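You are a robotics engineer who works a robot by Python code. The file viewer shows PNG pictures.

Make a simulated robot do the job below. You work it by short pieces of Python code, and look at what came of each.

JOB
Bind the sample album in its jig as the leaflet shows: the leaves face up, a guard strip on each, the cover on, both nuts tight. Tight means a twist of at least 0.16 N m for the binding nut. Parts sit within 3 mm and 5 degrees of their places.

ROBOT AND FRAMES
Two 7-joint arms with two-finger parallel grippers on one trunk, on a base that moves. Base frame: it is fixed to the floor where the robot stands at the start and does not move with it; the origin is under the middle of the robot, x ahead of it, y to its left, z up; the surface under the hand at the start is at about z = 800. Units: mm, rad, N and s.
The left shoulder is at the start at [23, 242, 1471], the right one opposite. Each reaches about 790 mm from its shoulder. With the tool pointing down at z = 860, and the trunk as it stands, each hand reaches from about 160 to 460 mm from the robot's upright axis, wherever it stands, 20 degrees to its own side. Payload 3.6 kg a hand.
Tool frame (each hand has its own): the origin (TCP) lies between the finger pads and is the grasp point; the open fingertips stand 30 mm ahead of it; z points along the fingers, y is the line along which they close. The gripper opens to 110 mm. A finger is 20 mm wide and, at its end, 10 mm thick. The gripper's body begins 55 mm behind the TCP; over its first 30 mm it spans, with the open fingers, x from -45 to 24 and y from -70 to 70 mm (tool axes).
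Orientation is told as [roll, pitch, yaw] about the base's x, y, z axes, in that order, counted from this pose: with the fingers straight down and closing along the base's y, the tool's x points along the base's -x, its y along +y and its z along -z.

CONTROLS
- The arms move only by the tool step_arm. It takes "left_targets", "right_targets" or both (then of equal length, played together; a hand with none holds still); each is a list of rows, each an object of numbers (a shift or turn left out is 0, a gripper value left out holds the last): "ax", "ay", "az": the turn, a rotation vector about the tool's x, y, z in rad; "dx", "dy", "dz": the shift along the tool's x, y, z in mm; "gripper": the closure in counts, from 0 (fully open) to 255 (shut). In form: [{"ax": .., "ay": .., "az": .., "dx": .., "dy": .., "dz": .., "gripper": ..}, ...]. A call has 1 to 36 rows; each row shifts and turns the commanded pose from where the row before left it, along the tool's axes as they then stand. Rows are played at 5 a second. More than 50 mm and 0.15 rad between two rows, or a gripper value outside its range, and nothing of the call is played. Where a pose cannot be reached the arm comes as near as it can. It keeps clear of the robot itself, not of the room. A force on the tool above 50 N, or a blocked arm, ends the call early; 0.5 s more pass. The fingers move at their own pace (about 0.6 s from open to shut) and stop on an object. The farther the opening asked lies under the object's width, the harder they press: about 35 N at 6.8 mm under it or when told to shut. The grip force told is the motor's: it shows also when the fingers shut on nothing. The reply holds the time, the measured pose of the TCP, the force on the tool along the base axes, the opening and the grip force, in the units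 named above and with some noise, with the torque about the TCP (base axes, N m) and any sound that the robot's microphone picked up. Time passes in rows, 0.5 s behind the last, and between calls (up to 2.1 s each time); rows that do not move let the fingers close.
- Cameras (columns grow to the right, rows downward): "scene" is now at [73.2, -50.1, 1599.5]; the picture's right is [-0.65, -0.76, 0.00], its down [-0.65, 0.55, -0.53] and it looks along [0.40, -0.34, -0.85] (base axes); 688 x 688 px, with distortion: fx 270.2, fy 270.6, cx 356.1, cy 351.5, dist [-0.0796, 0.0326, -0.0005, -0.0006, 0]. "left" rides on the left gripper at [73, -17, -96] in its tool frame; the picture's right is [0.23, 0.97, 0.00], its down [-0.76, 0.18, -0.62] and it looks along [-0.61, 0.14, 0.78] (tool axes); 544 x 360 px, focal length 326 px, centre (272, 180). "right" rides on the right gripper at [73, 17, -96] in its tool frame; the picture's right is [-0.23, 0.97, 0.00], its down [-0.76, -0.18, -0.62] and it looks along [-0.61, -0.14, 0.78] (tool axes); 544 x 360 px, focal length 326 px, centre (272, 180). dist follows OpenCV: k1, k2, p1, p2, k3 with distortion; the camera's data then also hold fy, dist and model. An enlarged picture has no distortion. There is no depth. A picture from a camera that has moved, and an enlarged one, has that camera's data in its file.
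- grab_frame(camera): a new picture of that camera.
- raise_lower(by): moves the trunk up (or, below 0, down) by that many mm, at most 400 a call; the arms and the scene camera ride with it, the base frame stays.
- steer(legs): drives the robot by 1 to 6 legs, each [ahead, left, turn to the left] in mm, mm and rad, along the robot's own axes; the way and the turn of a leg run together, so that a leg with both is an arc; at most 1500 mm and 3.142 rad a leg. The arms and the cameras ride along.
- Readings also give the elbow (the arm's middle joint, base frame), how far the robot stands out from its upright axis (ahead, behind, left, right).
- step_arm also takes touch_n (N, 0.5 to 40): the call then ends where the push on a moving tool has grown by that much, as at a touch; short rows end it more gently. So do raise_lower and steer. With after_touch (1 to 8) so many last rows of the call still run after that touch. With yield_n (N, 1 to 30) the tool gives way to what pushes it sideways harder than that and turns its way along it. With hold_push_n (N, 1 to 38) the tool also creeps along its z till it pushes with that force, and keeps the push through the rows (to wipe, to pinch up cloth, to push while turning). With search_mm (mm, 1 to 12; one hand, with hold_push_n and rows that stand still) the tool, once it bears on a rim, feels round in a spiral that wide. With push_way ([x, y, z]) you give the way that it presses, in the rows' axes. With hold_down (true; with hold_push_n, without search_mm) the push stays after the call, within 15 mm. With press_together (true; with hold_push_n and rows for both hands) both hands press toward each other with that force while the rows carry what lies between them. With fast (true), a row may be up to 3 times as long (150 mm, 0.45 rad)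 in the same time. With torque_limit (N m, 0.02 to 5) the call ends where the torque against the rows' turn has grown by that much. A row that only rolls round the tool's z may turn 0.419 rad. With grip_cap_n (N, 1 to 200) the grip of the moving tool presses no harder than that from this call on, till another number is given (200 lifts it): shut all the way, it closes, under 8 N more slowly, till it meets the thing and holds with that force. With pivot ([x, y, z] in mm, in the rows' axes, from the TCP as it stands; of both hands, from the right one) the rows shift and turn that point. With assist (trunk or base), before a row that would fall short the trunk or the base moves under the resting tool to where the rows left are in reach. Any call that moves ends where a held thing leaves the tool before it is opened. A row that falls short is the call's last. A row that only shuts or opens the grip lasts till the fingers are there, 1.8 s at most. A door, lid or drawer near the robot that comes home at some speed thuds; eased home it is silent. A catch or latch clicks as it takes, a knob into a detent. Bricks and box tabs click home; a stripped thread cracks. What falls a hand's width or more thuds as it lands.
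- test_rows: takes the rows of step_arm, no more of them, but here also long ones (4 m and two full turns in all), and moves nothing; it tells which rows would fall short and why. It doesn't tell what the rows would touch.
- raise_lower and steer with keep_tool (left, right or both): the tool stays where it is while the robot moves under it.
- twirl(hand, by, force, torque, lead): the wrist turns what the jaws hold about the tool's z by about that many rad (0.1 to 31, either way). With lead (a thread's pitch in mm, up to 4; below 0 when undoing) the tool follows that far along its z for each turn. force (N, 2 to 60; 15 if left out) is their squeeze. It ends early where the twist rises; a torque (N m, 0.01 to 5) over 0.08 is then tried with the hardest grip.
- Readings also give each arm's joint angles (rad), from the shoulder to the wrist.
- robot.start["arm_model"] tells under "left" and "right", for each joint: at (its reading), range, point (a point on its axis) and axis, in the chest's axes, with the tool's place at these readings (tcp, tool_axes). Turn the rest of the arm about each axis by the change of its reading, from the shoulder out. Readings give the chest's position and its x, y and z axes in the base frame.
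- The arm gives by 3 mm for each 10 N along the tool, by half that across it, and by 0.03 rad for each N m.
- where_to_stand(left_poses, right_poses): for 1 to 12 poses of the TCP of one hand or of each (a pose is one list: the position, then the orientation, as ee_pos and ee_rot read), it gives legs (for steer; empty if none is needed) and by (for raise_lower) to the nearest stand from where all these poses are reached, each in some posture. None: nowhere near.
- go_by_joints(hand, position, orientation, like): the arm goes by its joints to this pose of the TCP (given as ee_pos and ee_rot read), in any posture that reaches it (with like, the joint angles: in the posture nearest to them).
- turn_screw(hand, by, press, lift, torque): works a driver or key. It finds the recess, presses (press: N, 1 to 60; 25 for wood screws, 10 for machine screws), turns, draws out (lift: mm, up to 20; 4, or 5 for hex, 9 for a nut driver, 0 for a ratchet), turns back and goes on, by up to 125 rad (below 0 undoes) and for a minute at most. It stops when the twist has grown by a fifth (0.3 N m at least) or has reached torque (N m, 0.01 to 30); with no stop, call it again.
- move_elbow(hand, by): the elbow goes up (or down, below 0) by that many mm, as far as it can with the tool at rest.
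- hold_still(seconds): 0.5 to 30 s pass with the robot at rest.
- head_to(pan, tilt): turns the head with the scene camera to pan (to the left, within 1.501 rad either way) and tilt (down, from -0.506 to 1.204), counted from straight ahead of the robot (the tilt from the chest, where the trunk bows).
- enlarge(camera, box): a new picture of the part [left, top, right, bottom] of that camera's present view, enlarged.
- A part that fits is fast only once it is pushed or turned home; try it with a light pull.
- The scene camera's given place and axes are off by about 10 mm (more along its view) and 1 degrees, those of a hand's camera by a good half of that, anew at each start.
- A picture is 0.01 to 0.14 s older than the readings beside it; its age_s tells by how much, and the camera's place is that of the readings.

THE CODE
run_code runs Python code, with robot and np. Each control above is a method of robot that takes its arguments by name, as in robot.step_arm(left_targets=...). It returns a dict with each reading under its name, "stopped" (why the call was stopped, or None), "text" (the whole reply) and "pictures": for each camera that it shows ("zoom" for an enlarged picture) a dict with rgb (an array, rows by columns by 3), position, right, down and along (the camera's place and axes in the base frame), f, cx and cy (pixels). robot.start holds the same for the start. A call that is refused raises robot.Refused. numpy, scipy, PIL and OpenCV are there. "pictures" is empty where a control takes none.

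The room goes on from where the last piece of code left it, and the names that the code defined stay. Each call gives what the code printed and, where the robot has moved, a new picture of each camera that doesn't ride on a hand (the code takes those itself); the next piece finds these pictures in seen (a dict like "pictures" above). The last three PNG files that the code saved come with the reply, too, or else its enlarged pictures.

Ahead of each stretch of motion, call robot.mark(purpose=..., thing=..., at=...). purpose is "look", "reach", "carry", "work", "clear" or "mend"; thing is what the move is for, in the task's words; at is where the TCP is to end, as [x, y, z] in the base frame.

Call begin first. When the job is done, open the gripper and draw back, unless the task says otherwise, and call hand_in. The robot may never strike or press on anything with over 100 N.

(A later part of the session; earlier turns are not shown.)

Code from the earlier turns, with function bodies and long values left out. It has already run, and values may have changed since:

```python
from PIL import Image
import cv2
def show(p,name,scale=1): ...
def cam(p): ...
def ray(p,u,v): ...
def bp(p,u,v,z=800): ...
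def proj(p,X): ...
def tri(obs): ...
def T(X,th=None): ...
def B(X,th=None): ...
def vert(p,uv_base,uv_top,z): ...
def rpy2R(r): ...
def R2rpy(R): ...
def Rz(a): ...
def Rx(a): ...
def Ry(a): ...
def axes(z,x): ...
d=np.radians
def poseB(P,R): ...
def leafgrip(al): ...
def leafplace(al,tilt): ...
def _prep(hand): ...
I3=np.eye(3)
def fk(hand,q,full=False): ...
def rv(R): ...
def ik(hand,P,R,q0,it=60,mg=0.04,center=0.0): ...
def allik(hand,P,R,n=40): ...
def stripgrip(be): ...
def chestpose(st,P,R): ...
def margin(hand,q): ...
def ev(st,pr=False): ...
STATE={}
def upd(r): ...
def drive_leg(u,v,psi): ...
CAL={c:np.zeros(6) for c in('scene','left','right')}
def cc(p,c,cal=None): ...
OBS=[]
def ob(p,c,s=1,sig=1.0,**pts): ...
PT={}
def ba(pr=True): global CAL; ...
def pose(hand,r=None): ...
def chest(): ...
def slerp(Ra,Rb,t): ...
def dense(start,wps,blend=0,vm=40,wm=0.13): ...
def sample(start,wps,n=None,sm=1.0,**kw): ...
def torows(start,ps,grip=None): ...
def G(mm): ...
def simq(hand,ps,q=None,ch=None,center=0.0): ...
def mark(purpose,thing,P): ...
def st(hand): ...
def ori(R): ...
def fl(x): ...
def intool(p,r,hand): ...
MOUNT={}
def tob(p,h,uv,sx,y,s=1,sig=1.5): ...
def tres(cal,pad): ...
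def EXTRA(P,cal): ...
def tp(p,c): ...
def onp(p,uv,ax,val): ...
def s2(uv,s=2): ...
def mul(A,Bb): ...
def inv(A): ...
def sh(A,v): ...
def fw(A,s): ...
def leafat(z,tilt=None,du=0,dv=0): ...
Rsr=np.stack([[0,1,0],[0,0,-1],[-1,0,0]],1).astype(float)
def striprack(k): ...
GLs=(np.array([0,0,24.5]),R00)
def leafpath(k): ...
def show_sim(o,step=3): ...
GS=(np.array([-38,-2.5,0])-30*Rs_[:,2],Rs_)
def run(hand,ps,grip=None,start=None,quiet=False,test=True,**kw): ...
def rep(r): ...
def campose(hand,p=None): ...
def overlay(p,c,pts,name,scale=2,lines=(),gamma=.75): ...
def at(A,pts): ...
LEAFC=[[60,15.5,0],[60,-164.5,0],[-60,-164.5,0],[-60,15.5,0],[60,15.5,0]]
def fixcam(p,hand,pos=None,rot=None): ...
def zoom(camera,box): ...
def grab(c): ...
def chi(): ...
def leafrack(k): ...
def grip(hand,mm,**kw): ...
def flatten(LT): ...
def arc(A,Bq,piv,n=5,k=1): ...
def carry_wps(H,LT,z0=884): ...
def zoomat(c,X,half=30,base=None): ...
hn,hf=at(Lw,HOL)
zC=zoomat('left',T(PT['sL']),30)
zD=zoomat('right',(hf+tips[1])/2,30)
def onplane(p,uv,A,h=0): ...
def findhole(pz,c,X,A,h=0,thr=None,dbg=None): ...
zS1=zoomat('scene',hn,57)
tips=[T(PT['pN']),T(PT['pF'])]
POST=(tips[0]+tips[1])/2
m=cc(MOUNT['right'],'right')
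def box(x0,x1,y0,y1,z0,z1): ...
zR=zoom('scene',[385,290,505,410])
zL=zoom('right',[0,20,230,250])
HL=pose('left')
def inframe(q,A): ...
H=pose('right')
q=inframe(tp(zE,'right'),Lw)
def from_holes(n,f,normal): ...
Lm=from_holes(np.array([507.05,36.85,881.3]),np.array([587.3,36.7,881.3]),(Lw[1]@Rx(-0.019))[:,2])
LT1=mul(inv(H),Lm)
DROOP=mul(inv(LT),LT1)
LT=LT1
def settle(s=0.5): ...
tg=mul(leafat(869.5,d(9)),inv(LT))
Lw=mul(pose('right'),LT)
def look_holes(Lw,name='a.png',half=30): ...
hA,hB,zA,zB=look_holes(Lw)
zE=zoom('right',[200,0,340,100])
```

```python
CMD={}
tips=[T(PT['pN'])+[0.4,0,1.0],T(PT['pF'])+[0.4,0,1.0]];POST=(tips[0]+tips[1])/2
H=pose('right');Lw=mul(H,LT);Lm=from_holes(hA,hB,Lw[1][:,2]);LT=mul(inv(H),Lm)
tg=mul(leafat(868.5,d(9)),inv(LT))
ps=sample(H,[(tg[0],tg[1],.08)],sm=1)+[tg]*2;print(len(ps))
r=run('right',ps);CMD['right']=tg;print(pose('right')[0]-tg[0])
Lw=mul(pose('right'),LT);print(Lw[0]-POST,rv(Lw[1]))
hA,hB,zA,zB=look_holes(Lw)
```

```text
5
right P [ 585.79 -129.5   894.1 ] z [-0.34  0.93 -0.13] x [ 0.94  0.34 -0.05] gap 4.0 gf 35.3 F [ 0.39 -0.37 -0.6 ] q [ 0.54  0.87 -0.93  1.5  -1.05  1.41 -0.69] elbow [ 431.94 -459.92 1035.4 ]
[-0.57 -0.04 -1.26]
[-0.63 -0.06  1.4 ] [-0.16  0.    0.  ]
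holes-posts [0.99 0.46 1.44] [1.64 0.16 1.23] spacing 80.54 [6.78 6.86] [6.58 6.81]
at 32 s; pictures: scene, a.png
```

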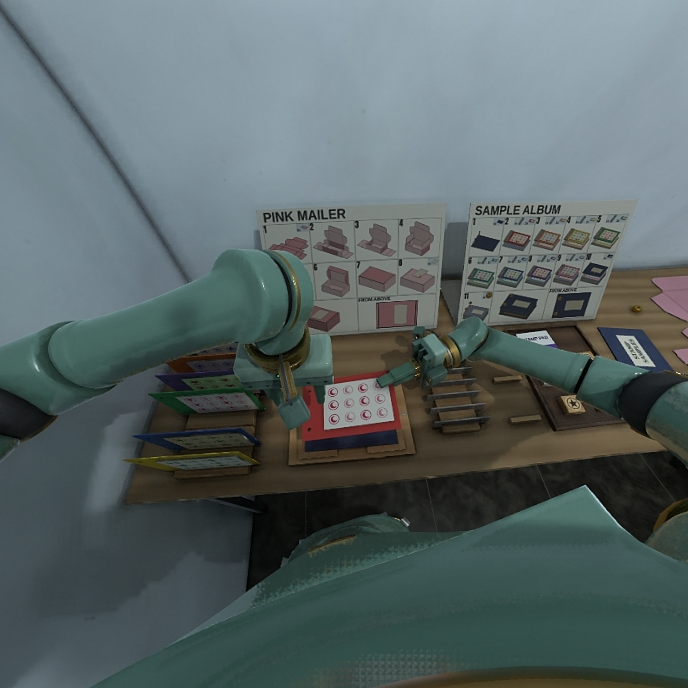

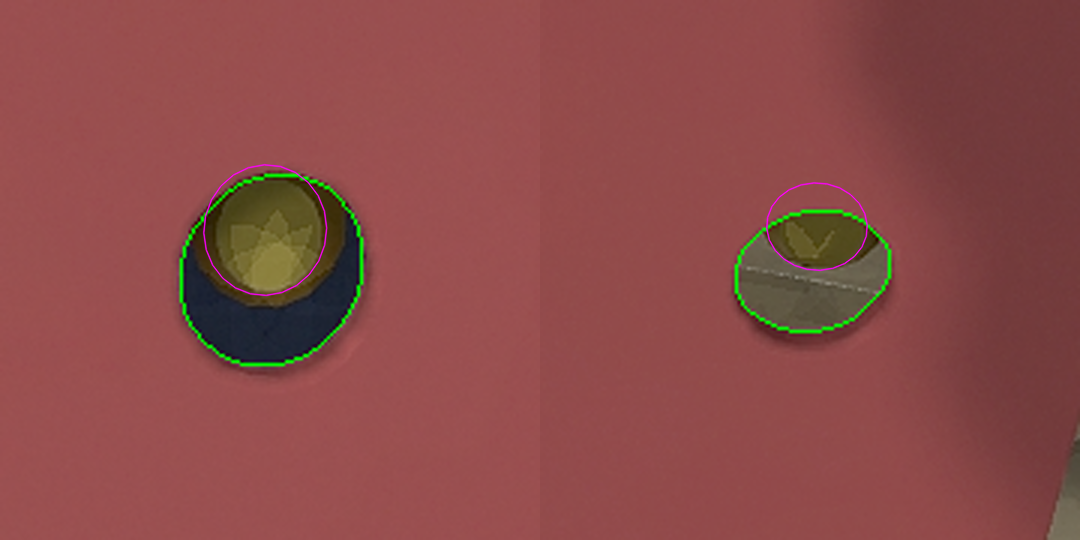

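```python
print(STATE['right_ee_rot'],STATE['right_ee_pos'],STATE['left_ee_pos'],STATE['left_ee_rot'],tips)
zF=zoomat('right',tips[0],30);overlay(zF,'right',[tips[0],at(Lw,[-40,0,-.8])[0]],'b.png',2,lines=[at(Lw,LEAFC)]);
zS1=zoomat('scene',tips[0],57);q=tp(zS1,'scene');a2=findhole(zS1,'scene',at(Lw,[-40,0,0])[0],Lw);print(a2[0]-tips[0])
im=overlay(zS1,'scene',[tips[0],T(PT['bN'])],None,3);Image.fromarray(im[700:1400,700:1400]).save('c.png')
```

```text
[-1.441, -0.05, 3.046] [475.2, -366.2, 894.1] [487.4, -189.5, 996.9] [-0.001, -0.002, -0.44] [array([506.94,  35.31, 865.82]), array([586.83,  35.45, 865.81])]
[0.69 0.44 1.44]
at 32 s; pictures: b.png, c.png
```

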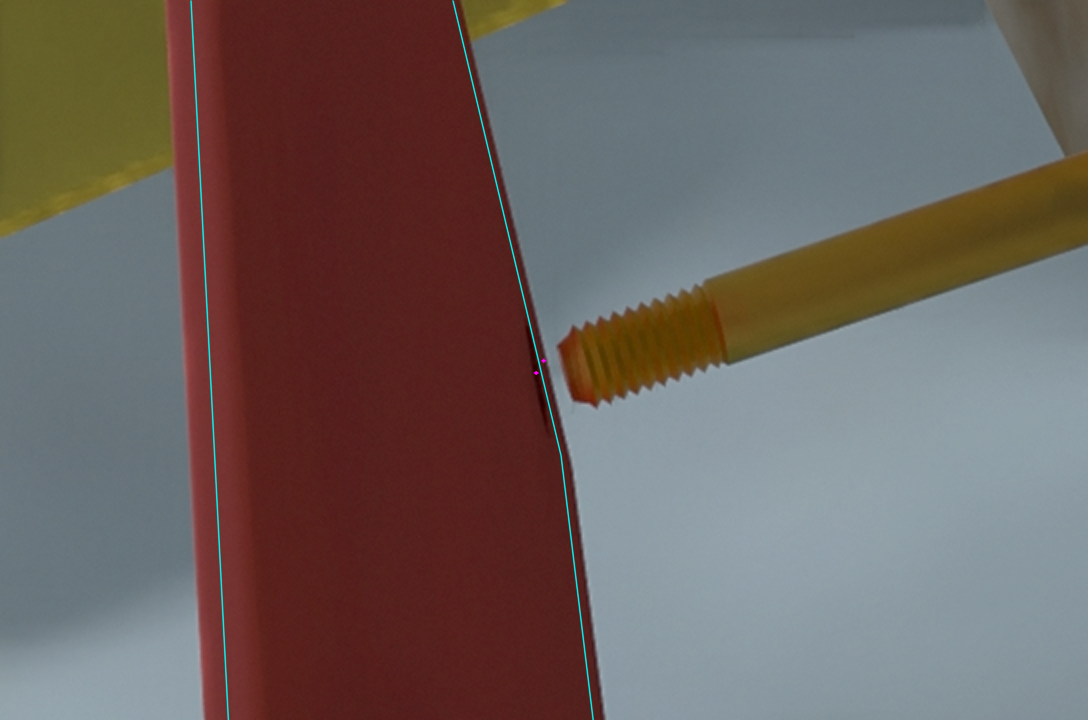

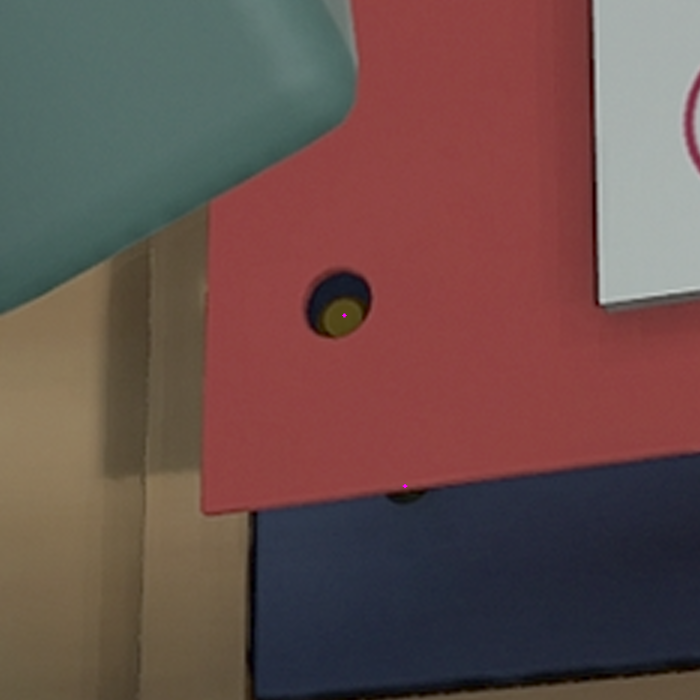

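```python
H=pose('right');Lw=mul(H,LT)
Lm=(POST+[0.4,0.3,2.9],Lw[1]);LT=mul(inv(H),Lm)
t1=mul(leafat(858,d(9)),inv(LT));t2=mul(leafat(848,d(11.5)),inv(LT))
ps=sample(H,[(t1[0],t1[1],.1),(t2[0],t2[1],.15)],sm=1);print(len(ps))
mark('carry','red leaf',t2[0])
r=run('right',ps,touch_n=3);print(STATE['right_torque'])
Lw=mul(pose('right'),LT);print(Lw[0]-POST,rv(Lw[1]))
pl=zoom('left',[150,0,420,180]);show(pl,'a.png',2)
zR=zoom('scene',[280,300,520,480]);show(zR,'b.png',1.5)
```

```text
6
right P [ 585.35 -129.04  881.1 ] z [-0.34  0.93 -0.17] x [ 0.94  0.33 -0.06] gap 4.0 gf 35.0 F [0.02 0.67 0.1 ] q [ 0.54  0.86 -0.94  1.48 -1.08  1.39 -0.67] elbow [ 433.4  -456.92 1032.2 ]
[-0.05, 0.02, 0.01]
[  0.12  -0.39 -16.89] [-0.2  0.  -0. ]
at 33 s; pictures: scene, a.png, b.png
```

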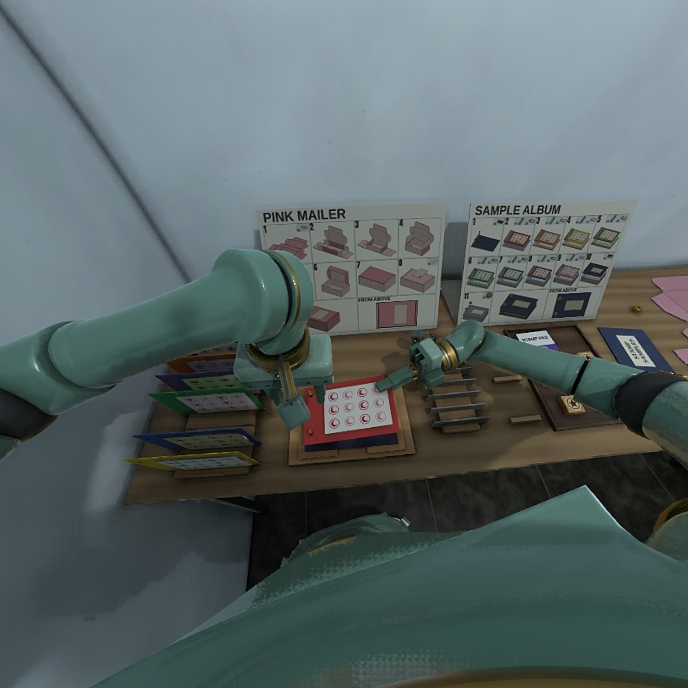

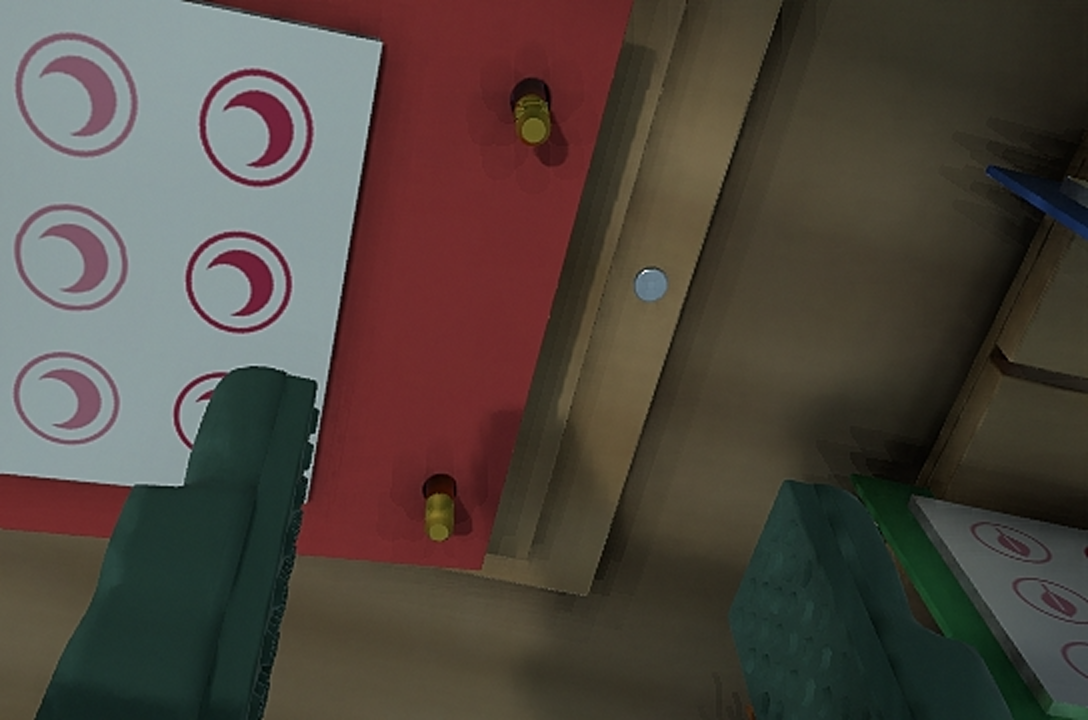

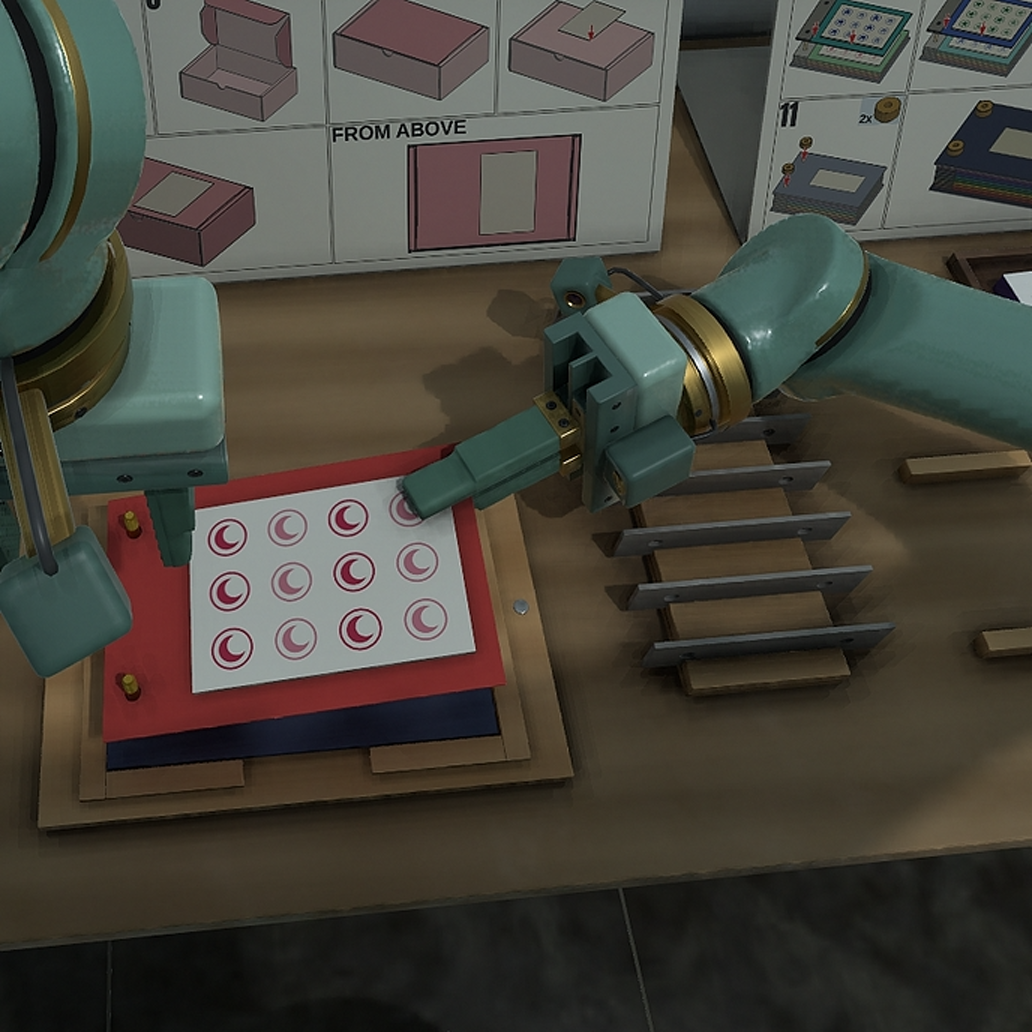

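```python
def handpts(hand,gap=20):
    s=1 if hand=='right' else -1;g=gap/2
    P=[[x,y*(g+10),30] for x in(-10,10) for y in(-1,1)]+[[x,y*(g+18),0] for x in(-11,11) for y in(-1,1)]
    P+=[[x,y,z] for x in(-24,24) for y in(-58,0,58) for z in(-55,-110)]+[[-46,y,z] for y in(-15,15) for z in(-60,-110)]
    P+=[[73+x,17*s+y,-104+z] for x in(-22,25) for y in(-22,22) for z in(-22,22)]
    P+=[[55*np.cos(t),55*np.sin(t),z] for t in np.arange(0,6.28,.785) for z in(-160,-210)]
    return np.array(P,float)
def lowest(hand,ps,gap=20,skip=0):
    Pt=handpts(hand,gap)[skip:];return np.array([at(P,Pt)[:,2].min() for P in ps]).round()
def to_strip(H,Lw,ks):
    sg=mul(striprack(ks),GS);out=sh(H,-42*Lw[1][:,1]);pre=fw(sg,-27)
    mid=arc(out,fw(sg,-42),[0,0,30],4)
    mid=[(m[0]+[0,0,h],m[1]) for m,h in zip(mid,(8,12,10,0))]
    return sg,[(out[0],out[1],.6)]+mid+[(pre[0],pre[1],.4)]
H=pose('right');sg,w=to_strip(H,Lw,3)
ps=[H]+sample(H,w,sm=2)+[w[-1][:2]];print(len(ps),lowest('right',ps),[ (at(P,[0,0,30])[0]).round().tolist() for P in ps])
mark('clear','red leaf',ps[4][0])
r=run('right',ps[:5],grip={0:G(14)});CMD['right']=ps[4]
pl=grab('left');show(pl,'a.png',2)
```

```text
21 [832. 833. 836. 843. 851. 859. 867. 868. 868. 869. 869. 869. 868. 868. 867. 864. 862. 857. 850. 846. 846.] [[575.0, -101.0, 876.0], [575.0, -108.0, 877.0], [575.0, -124.0, 881.0], [576.0, -142.0, 884.0], [577.0, -156.0, 885.0], [579.0, -168.0, 886.0], [581.0, -181.0, 886.0], [583.0, -193.0, 886.0], [585.0, -205.0, 886.0], [587.0, -217.0, 885.0], [589.0, -229.0, 884.0], [590.0, -241.0, 883.0], [592.0, -254.0, 880.0], [594.0, -266.0, 878.0], [596.0, -278.0, 875.0], [598.0, -290.0, 871.0], [600.0, -302.0, 866.0], [602.0, -310.0, 859.0], [602.0, -313.0, 852.0], [602.0, -312.0, 847.0], [602.0, -312.0, 847.0]]
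right P [ 589.78 -181.54  891.  ] z [-0.39  0.89 -0.26] x [0.91 0.4  0.01] gap 14.1 gf 0.1 F [ 0.08 -0.4  -0.7 ] q [ 0.59  0.98 -0.95  1.48 -1.15  1.53 -0.8 ] elbow [ 433.59 -480.14 1063.  ]
at 35 s; pictures: scene, a.png
```

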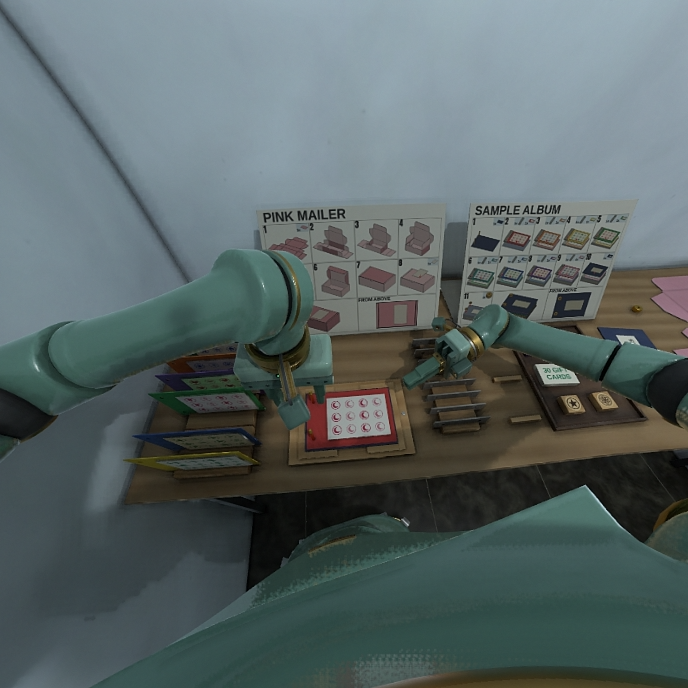

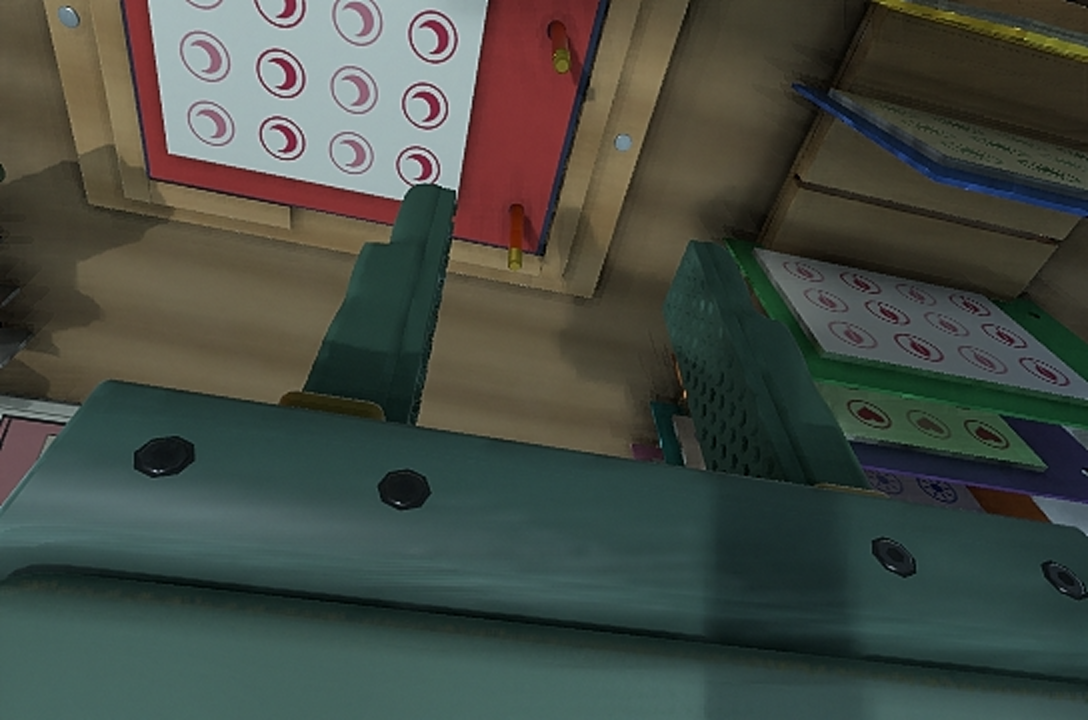

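```python
STRIPC=[[60,15,0],[60,-15,0],[-60,-15,0],[-60,15,0],[60,15,0]]
mark('reach','guard strip',sg[0])
ps2=sample(CMD['right'],[(p[0],p[1]) for p in ps[5:]],sm=1)+[ps[-1]];print(len(ps2))
r=run('right',ps2,start=CMD['right']);CMD['right']=ps[-1];print(pose('right')[0]-ps[-1][0])
pz=zoom('right',[150,20,420,220])
overlay(pz,'right',at(sg,[[10,0,30],[-10,0,30]]),'b.png',lines=[at(striprack(k),STRIPC) for k in(2,3,4)]);
```

```text
15
right P [ 602.98 -315.75  876.7 ] z [-0.    0.14 -0.99] x [-0.01  0.99  0.14] gap 14.1 gf 0.0 F [-0.18 -0.09 -0.2 ] q [ 0.83  1.34 -1.18  2.04 -2.23  1.36 -1.09] elbow [ 414.98 -538.37 1162.3 ]
[ 0.68  0.68 -0.25]
at 38 s; pictures: scene, b.png
```

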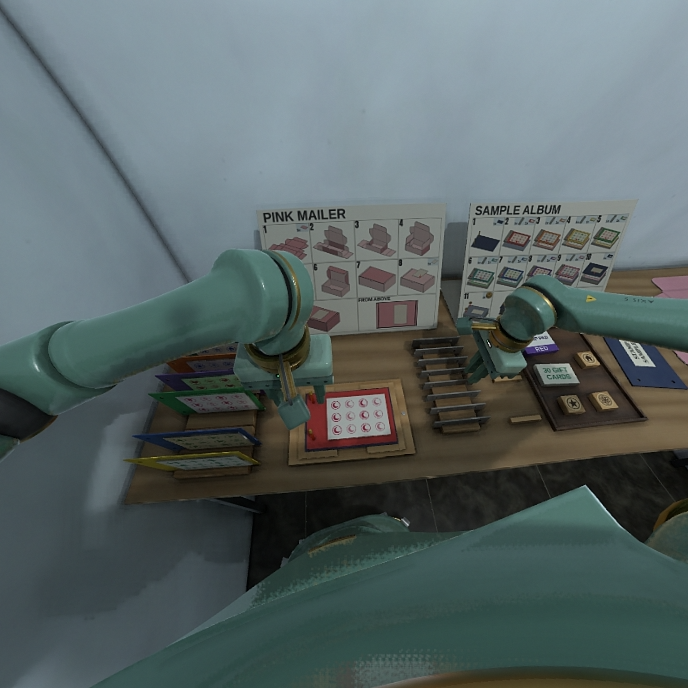

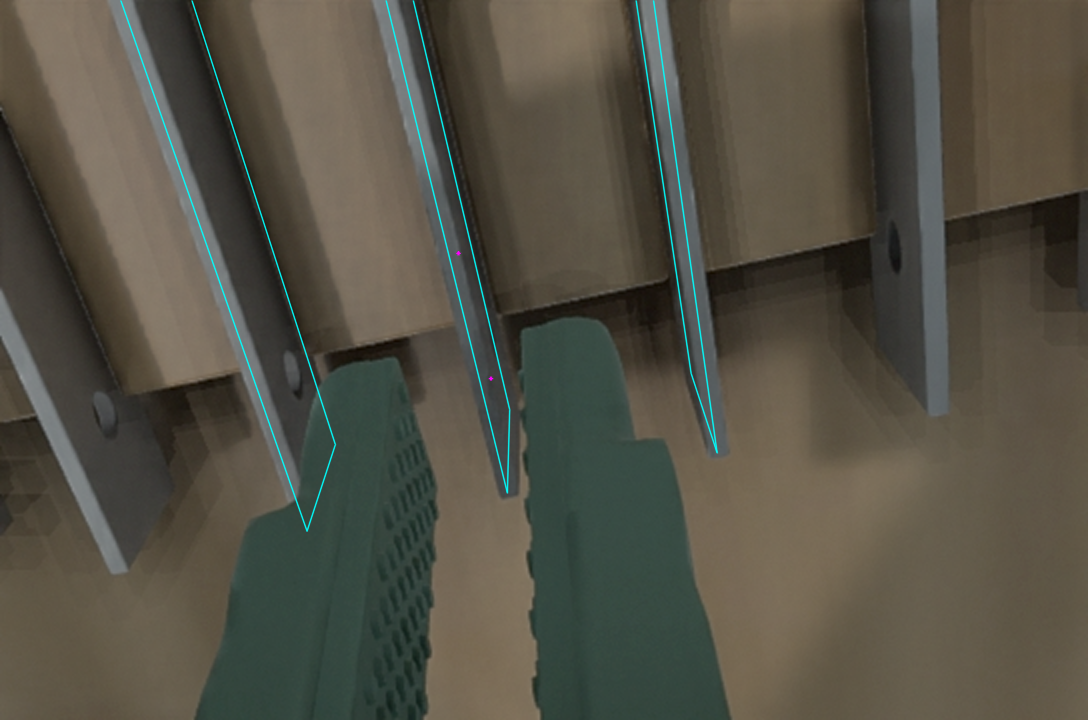

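```python
def go(hand,wps,grip=None,sm=1.5,hold=0,quiet=False,**kw):
    s=CMD[hand];ps=sample(s,wps,sm=sm);ps=ps+[ps[-1]]*hold
    r=run(hand,ps,grip,start=s,quiet=quiet,**kw);CMD[hand]=ps[-1] if not r['stopped'] else pose(hand)
    return r
r=go('right',[(sg[0],sg[1],.35)],sm=1)
r=grip('right',0);print(pose('right')[0]-sg[0])
H=pose('right');ST=mul(inv(H),striprack(3));print(ST[0],inv(GS)[0])
pz=zoom('right',[150,20,420,220])
overlay(pz,'right',[],'b.png',lines=[at(striprack(k),STRIPC) for k in(2,3,4)]);
```

```text
right P [ 601.44 -311.06  849.8 ] z [-0.    0.14 -0.99] x [-0.    0.99  0.14] gap 14.1 gf 0.0 F [-0.89  0.02 -1.  ] q [ 0.79  1.3  -1.19  1.99 -2.27  1.31 -1.06] elbow [ 417.19 -533.91 1148.4 ]
right P [ 601.44 -311.06  849.6 ] z [-0.    0.14 -0.99] x [-0.    0.99  0.14] gap 2.2 gf 35.4 F [-0.71  0.11 -0.5 ] q [ 0.79  1.3  -1.19  1.99 -2.27  1.31 -1.06] elbow [ 417.19 -533.91 1148.4 ]
[-0.86  1.61 -0.61]
[35.9   1.05 36.81] [37.28  0.   37.76]
at 40 s; pictures: scene, b.png
```

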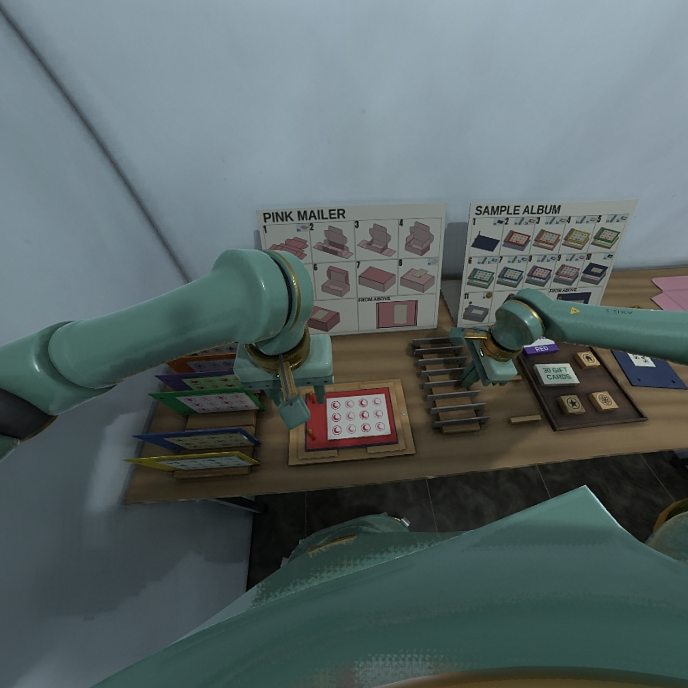

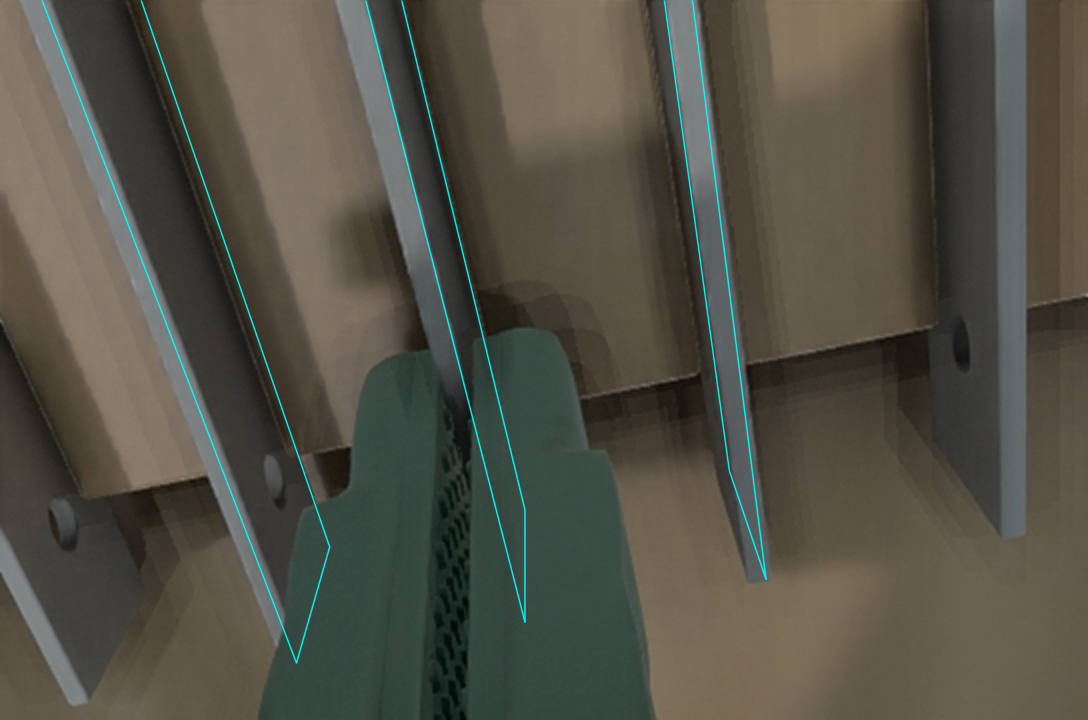

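```python
def flatten(LT,y=0):
    n=LT[1][:,2];Rc_=cv2.Rodrigues(np.cross(n,[0,-1,0]))[0];c=np.array([0,0,25.])
    P=c+Rc_@(LT[0]-c);P[1]=y
    return (P,Rc_@LT[1])
ST=flatten(ST)
CMD['right']=pose('right')
HAND=(np.array([POST[0],POST[1],925.]),I3)
def strip_wps(H,ST):
    a=sh(H,[0,0,38]);e=mul(HAND,inv(ST));b=sh(e,[0,-55,0])
    m=arc(a,b,ST[0],5);m=[(x[0]+[0,0,h],x[1]) for x,h in zip(m,(14,18,14,6,0))]
    return [(a[0],a[1],.6)]+m+[(e[0],e[1],.8)]
ps=sample(CMD['right'],strip_wps(CMD['right'],ST),sm=2);print(len(ps),lowest('right',ps,3))
for P in ps:
    c=at(mul(P,ST),STRIPC[:4]);print(c[:,2].min().round(),c[:,2].max().round(),c[:,1].max().round(),end=' | ')
mark('carry','guard strip',ps[-1][0])
r=go('right',strip_wps(CMD['right'],ST),sm=2,hold=1);print(pose('right')[0]-CMD['right'][0]);st('left')
Sw=mul(pose('right'),ST)
pl=grab('left');pr=grab('right')
overlay(pl,'left',at(Sw,[[-40,0,1.5],[40,0,1.5]]),'a.png',lines=[at(Sw,STRIPC)]);overlay(pr,'right',[],'b.png',lines=[at(Sw,STRIPC)]+[at(pose('left'),l) for l in box(-10,10,26.25,36.25,0,30)]);
```

```text
22 [825. 841. 856. 862. 867. 871. 874. 877. 880. 882. 884. 886. 885. 879. 874. 870. 868. 867. 867. 867. 867. 867.]
810.0 840.0 -211.0 | 825.0 856.0 -210.0 | 840.0 874.0 -202.0 | 847.0 888.0 -188.0 | 852.0 900.0 -173.0 | 857.0 910.0 -159.0 | 861.0 918.0 -145.0 | 865.0 925.0 -131.0 | 869.0 931.0 -118.0 | 873.0 935.0 -106.0 | 877.0 937.0 -94.0 | 881.0 938.0 -82.0 | 886.0 939.0 -71.0 | 891.0 938.0 -60.0 | 896.0 936.0 -49.0 | 902.0 934.0 -39.0 | 909.0 932.0 -28.0 | 916.0 929.0 -17.0 | 922.0 927.0 -3.0 | 925.0 925.0 20.0 | 925.0 925.0 41.0 | 925.0 925.0 50.0 | right P [509.07   4.72 927.  ] z [0.14 0.99 0.  ] x [ 0.99 -0.14  0.01] gap 2.2 gf 35.3 F [-0.28 -0.57 -0.1 ] q [ 0.22  0.75 -0.96  2.02 -0.67  0.3  -0.58] elbow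 [ 365.55 -443.7   986.2 ]
[2.74 0.94 2.  ]
left P [521.64  35.59 996.9 ] z [ 0. -0. -1.] x [-1.  0. -0.] gap 52.5 gf 0.0 F [-1.   -0.69  0.1 ] q [ 1.3   0.23 -1.34  1.99  2.13 -2.33  2.35] elbow [ 468.37  313.72 1119.5 ]
at 45 s; pictures: scene, a.png, b.png
```

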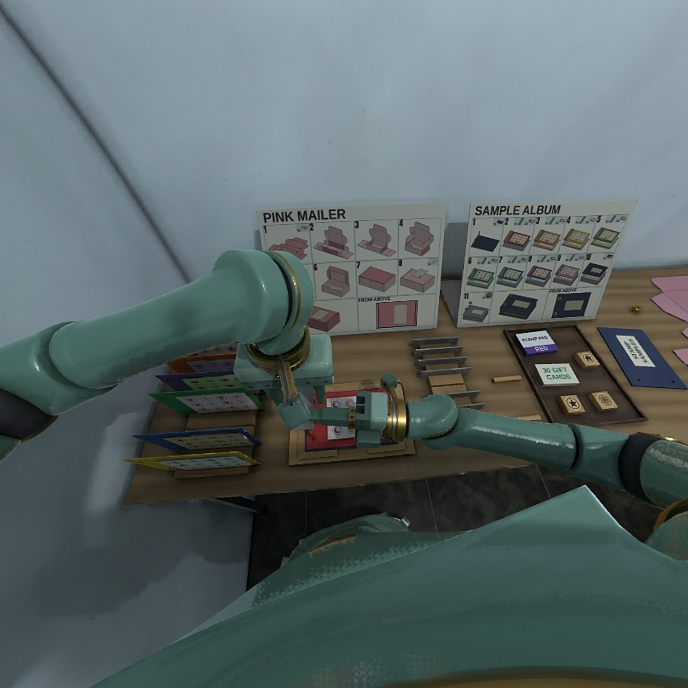

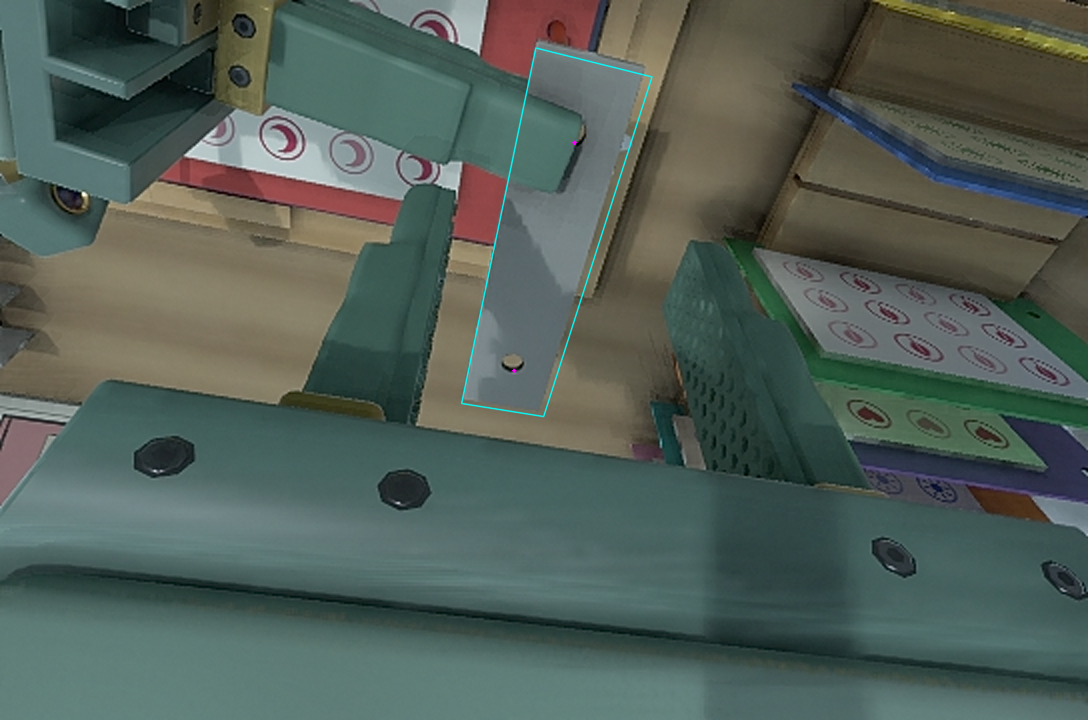

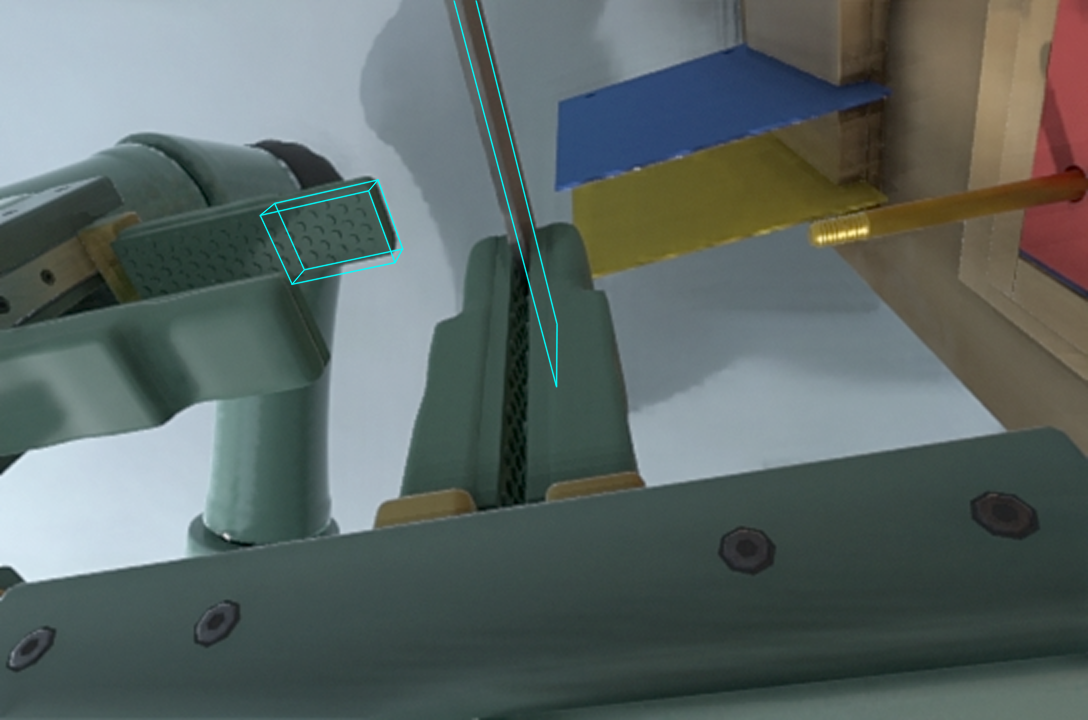

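```python
za=zoom('left',[240,10,350,83]);zb=zoom('left',[205,150,305,216])
Image.fromarray(np.vstack([cv2.resize(za['rgb'],None,fx=2,fy=2,interpolation=cv2.INTER_CUBIC)[:450],cv2.resize(zb['rgb'],None,fx=2,fy=2,interpolation=cv2.INTER_CUBIC)])).save('a.png')
print(findhole(zb,'left',at(Sw,[37,0,0])[0],Sw)[:3],Sw[0],rv(Sw[1]))
```

```text
(array([587.26,  35.3 , 927.56]), array([278.26, 166.45]), array([5.57, 6.85])) [549.71  36.21 927.3 ] [ 0.   -0.01 -0.  ]
at 45 s; pictures: a.png
```

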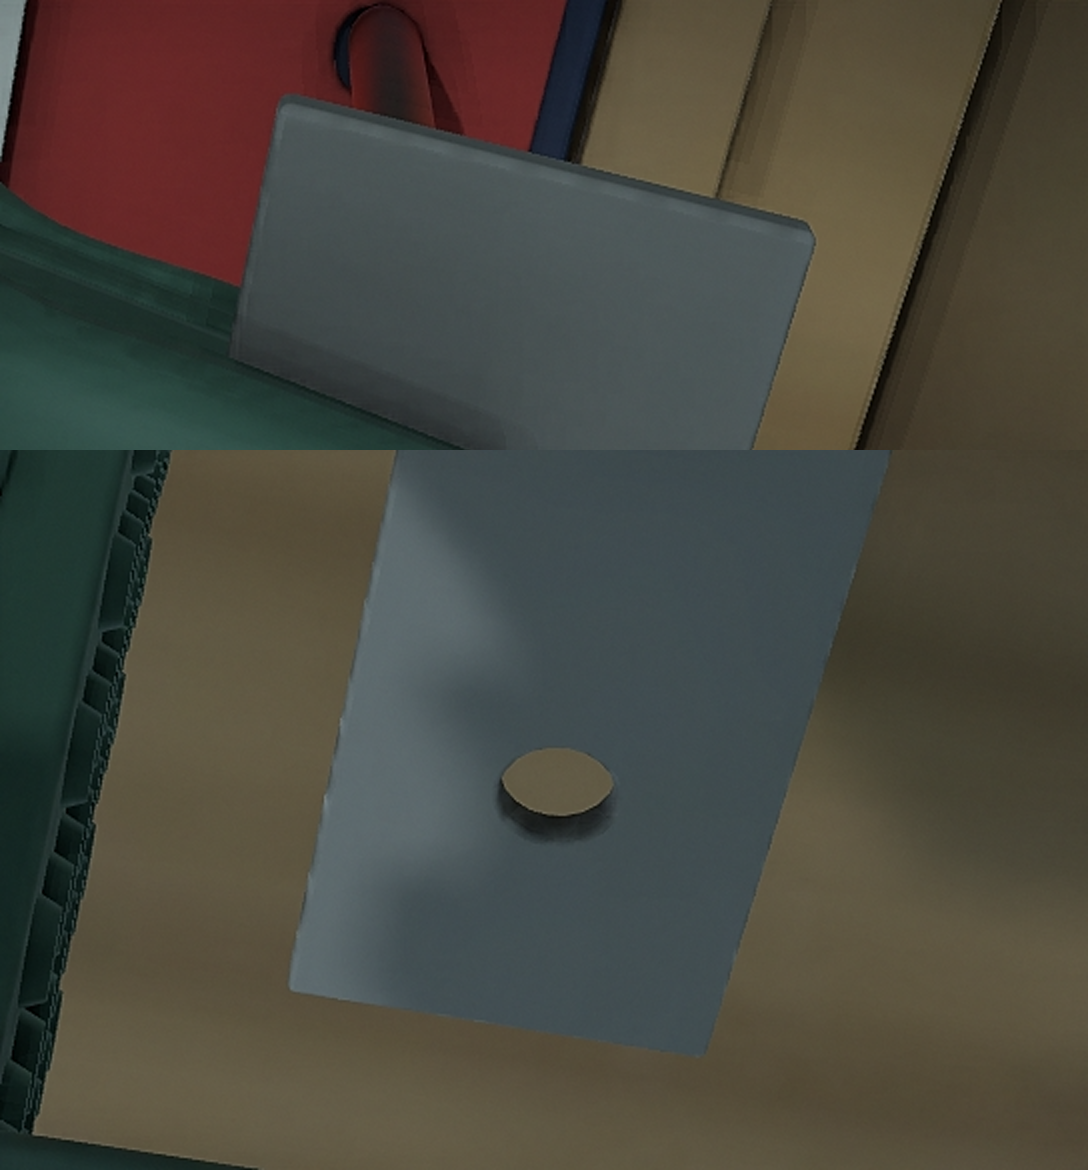

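```python
qa,qb=tp(za,'left'),tp(zb,'left')
for zz in(927,928.5,930):
    c=[onp(qa,s2((277,110)),2,zz),onp(qa,s2((816,238)),2,zz),onp(qb,s2((705,1056-450)),2,zz),onp(qb,s2((288,991-450)),2,zz)]
    print(np.array(c).round(1).tolist(),np.linalg.norm(c[0]-c[3]).round(1),np.linalg.norm(c[0]-c[1]).round(1),np.linalg.norm(c[2]-c[3]).round(1))
```

```text
[[488.5, 21.3, 927.0], [488.3, 49.3, 927.0], [608.5, 49.6, 927.0], [608.6, 21.6, 927.0]] 120.0 27.9 27.9
[[488.2, 21.3, 928.5], [488.0, 49.0, 928.5], [607.1, 49.3, 928.5], [607.2, 21.6, 928.5]] 119.0 27.7 27.7
[[487.9, 21.2, 930.0], [487.6, 48.6, 930.0], [605.7, 48.9, 930.0], [605.8, 21.5, 930.0]] 117.9 27.5 27.5
at 45 s; pictures: none, as the robot has not moved
```

```python
STRIPC=[[60,14,0],[60,-14,0],[-60,-14,0],[-60,14,0],[60,14,0]]
def striprack(k): return (np.array([511.8+30*k,-270.5,818.5]),Rsr)
CMD['left']=pose('left')
Sm=(np.array([548.5,35.45,925.5]),I3);tg=mul(Sm,GLs)
mark('reach','guard strip',tg[0])
r=go('left',[(tg[0]+[-2,0,27],tg[1],.5),(tg[0],tg[1],.35)],grip={1:G(42)},hold=1);print(pose('left')[0]-tg[0]);st('right')
pl=zoom('left',[150,0,420,240]);pr=zoom('right',[130,0,370,160])
overlay(pl,'left',at(Sm,[[40,0,1.5]]),'a.png',lines=[at(sh(Sm,[0,0,1.5]),STRIPC)]);overlay(pr,'right',[],'b.png',lines=[at(Sm,STRIPC)]+[at(pose('left'),l) for l in box(-10,10,21,31,0,30)]);
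```

```text
left P [548.07  35.52 950.1 ] z [-0. -0. -1.] x [-1. -0.  0.] gap 42.3 gf 0.2 F [ 0.35 -0.28 -1.4 ] q [ 1.14  0.2  -1.29  1.85  1.96 -2.35  2.19] elbow [ 451.53  300.4  1075.  ]
[-0.43  0.07  0.1 ]
right P [509.25   4.8  926.6 ] z [0.14 0.99 0.  ] x [ 0.99 -0.14  0.01] gap 2.2 gf 34.6 F [-0.2   1.12 -0.4 ] q [ 0.22  0.74 -0.96  2.02 -0.67  0.3  -0.58] elbow [ 371.55 -439.78  987.6 ]
at 46 s; pictures: scene, a.png, b.png
```

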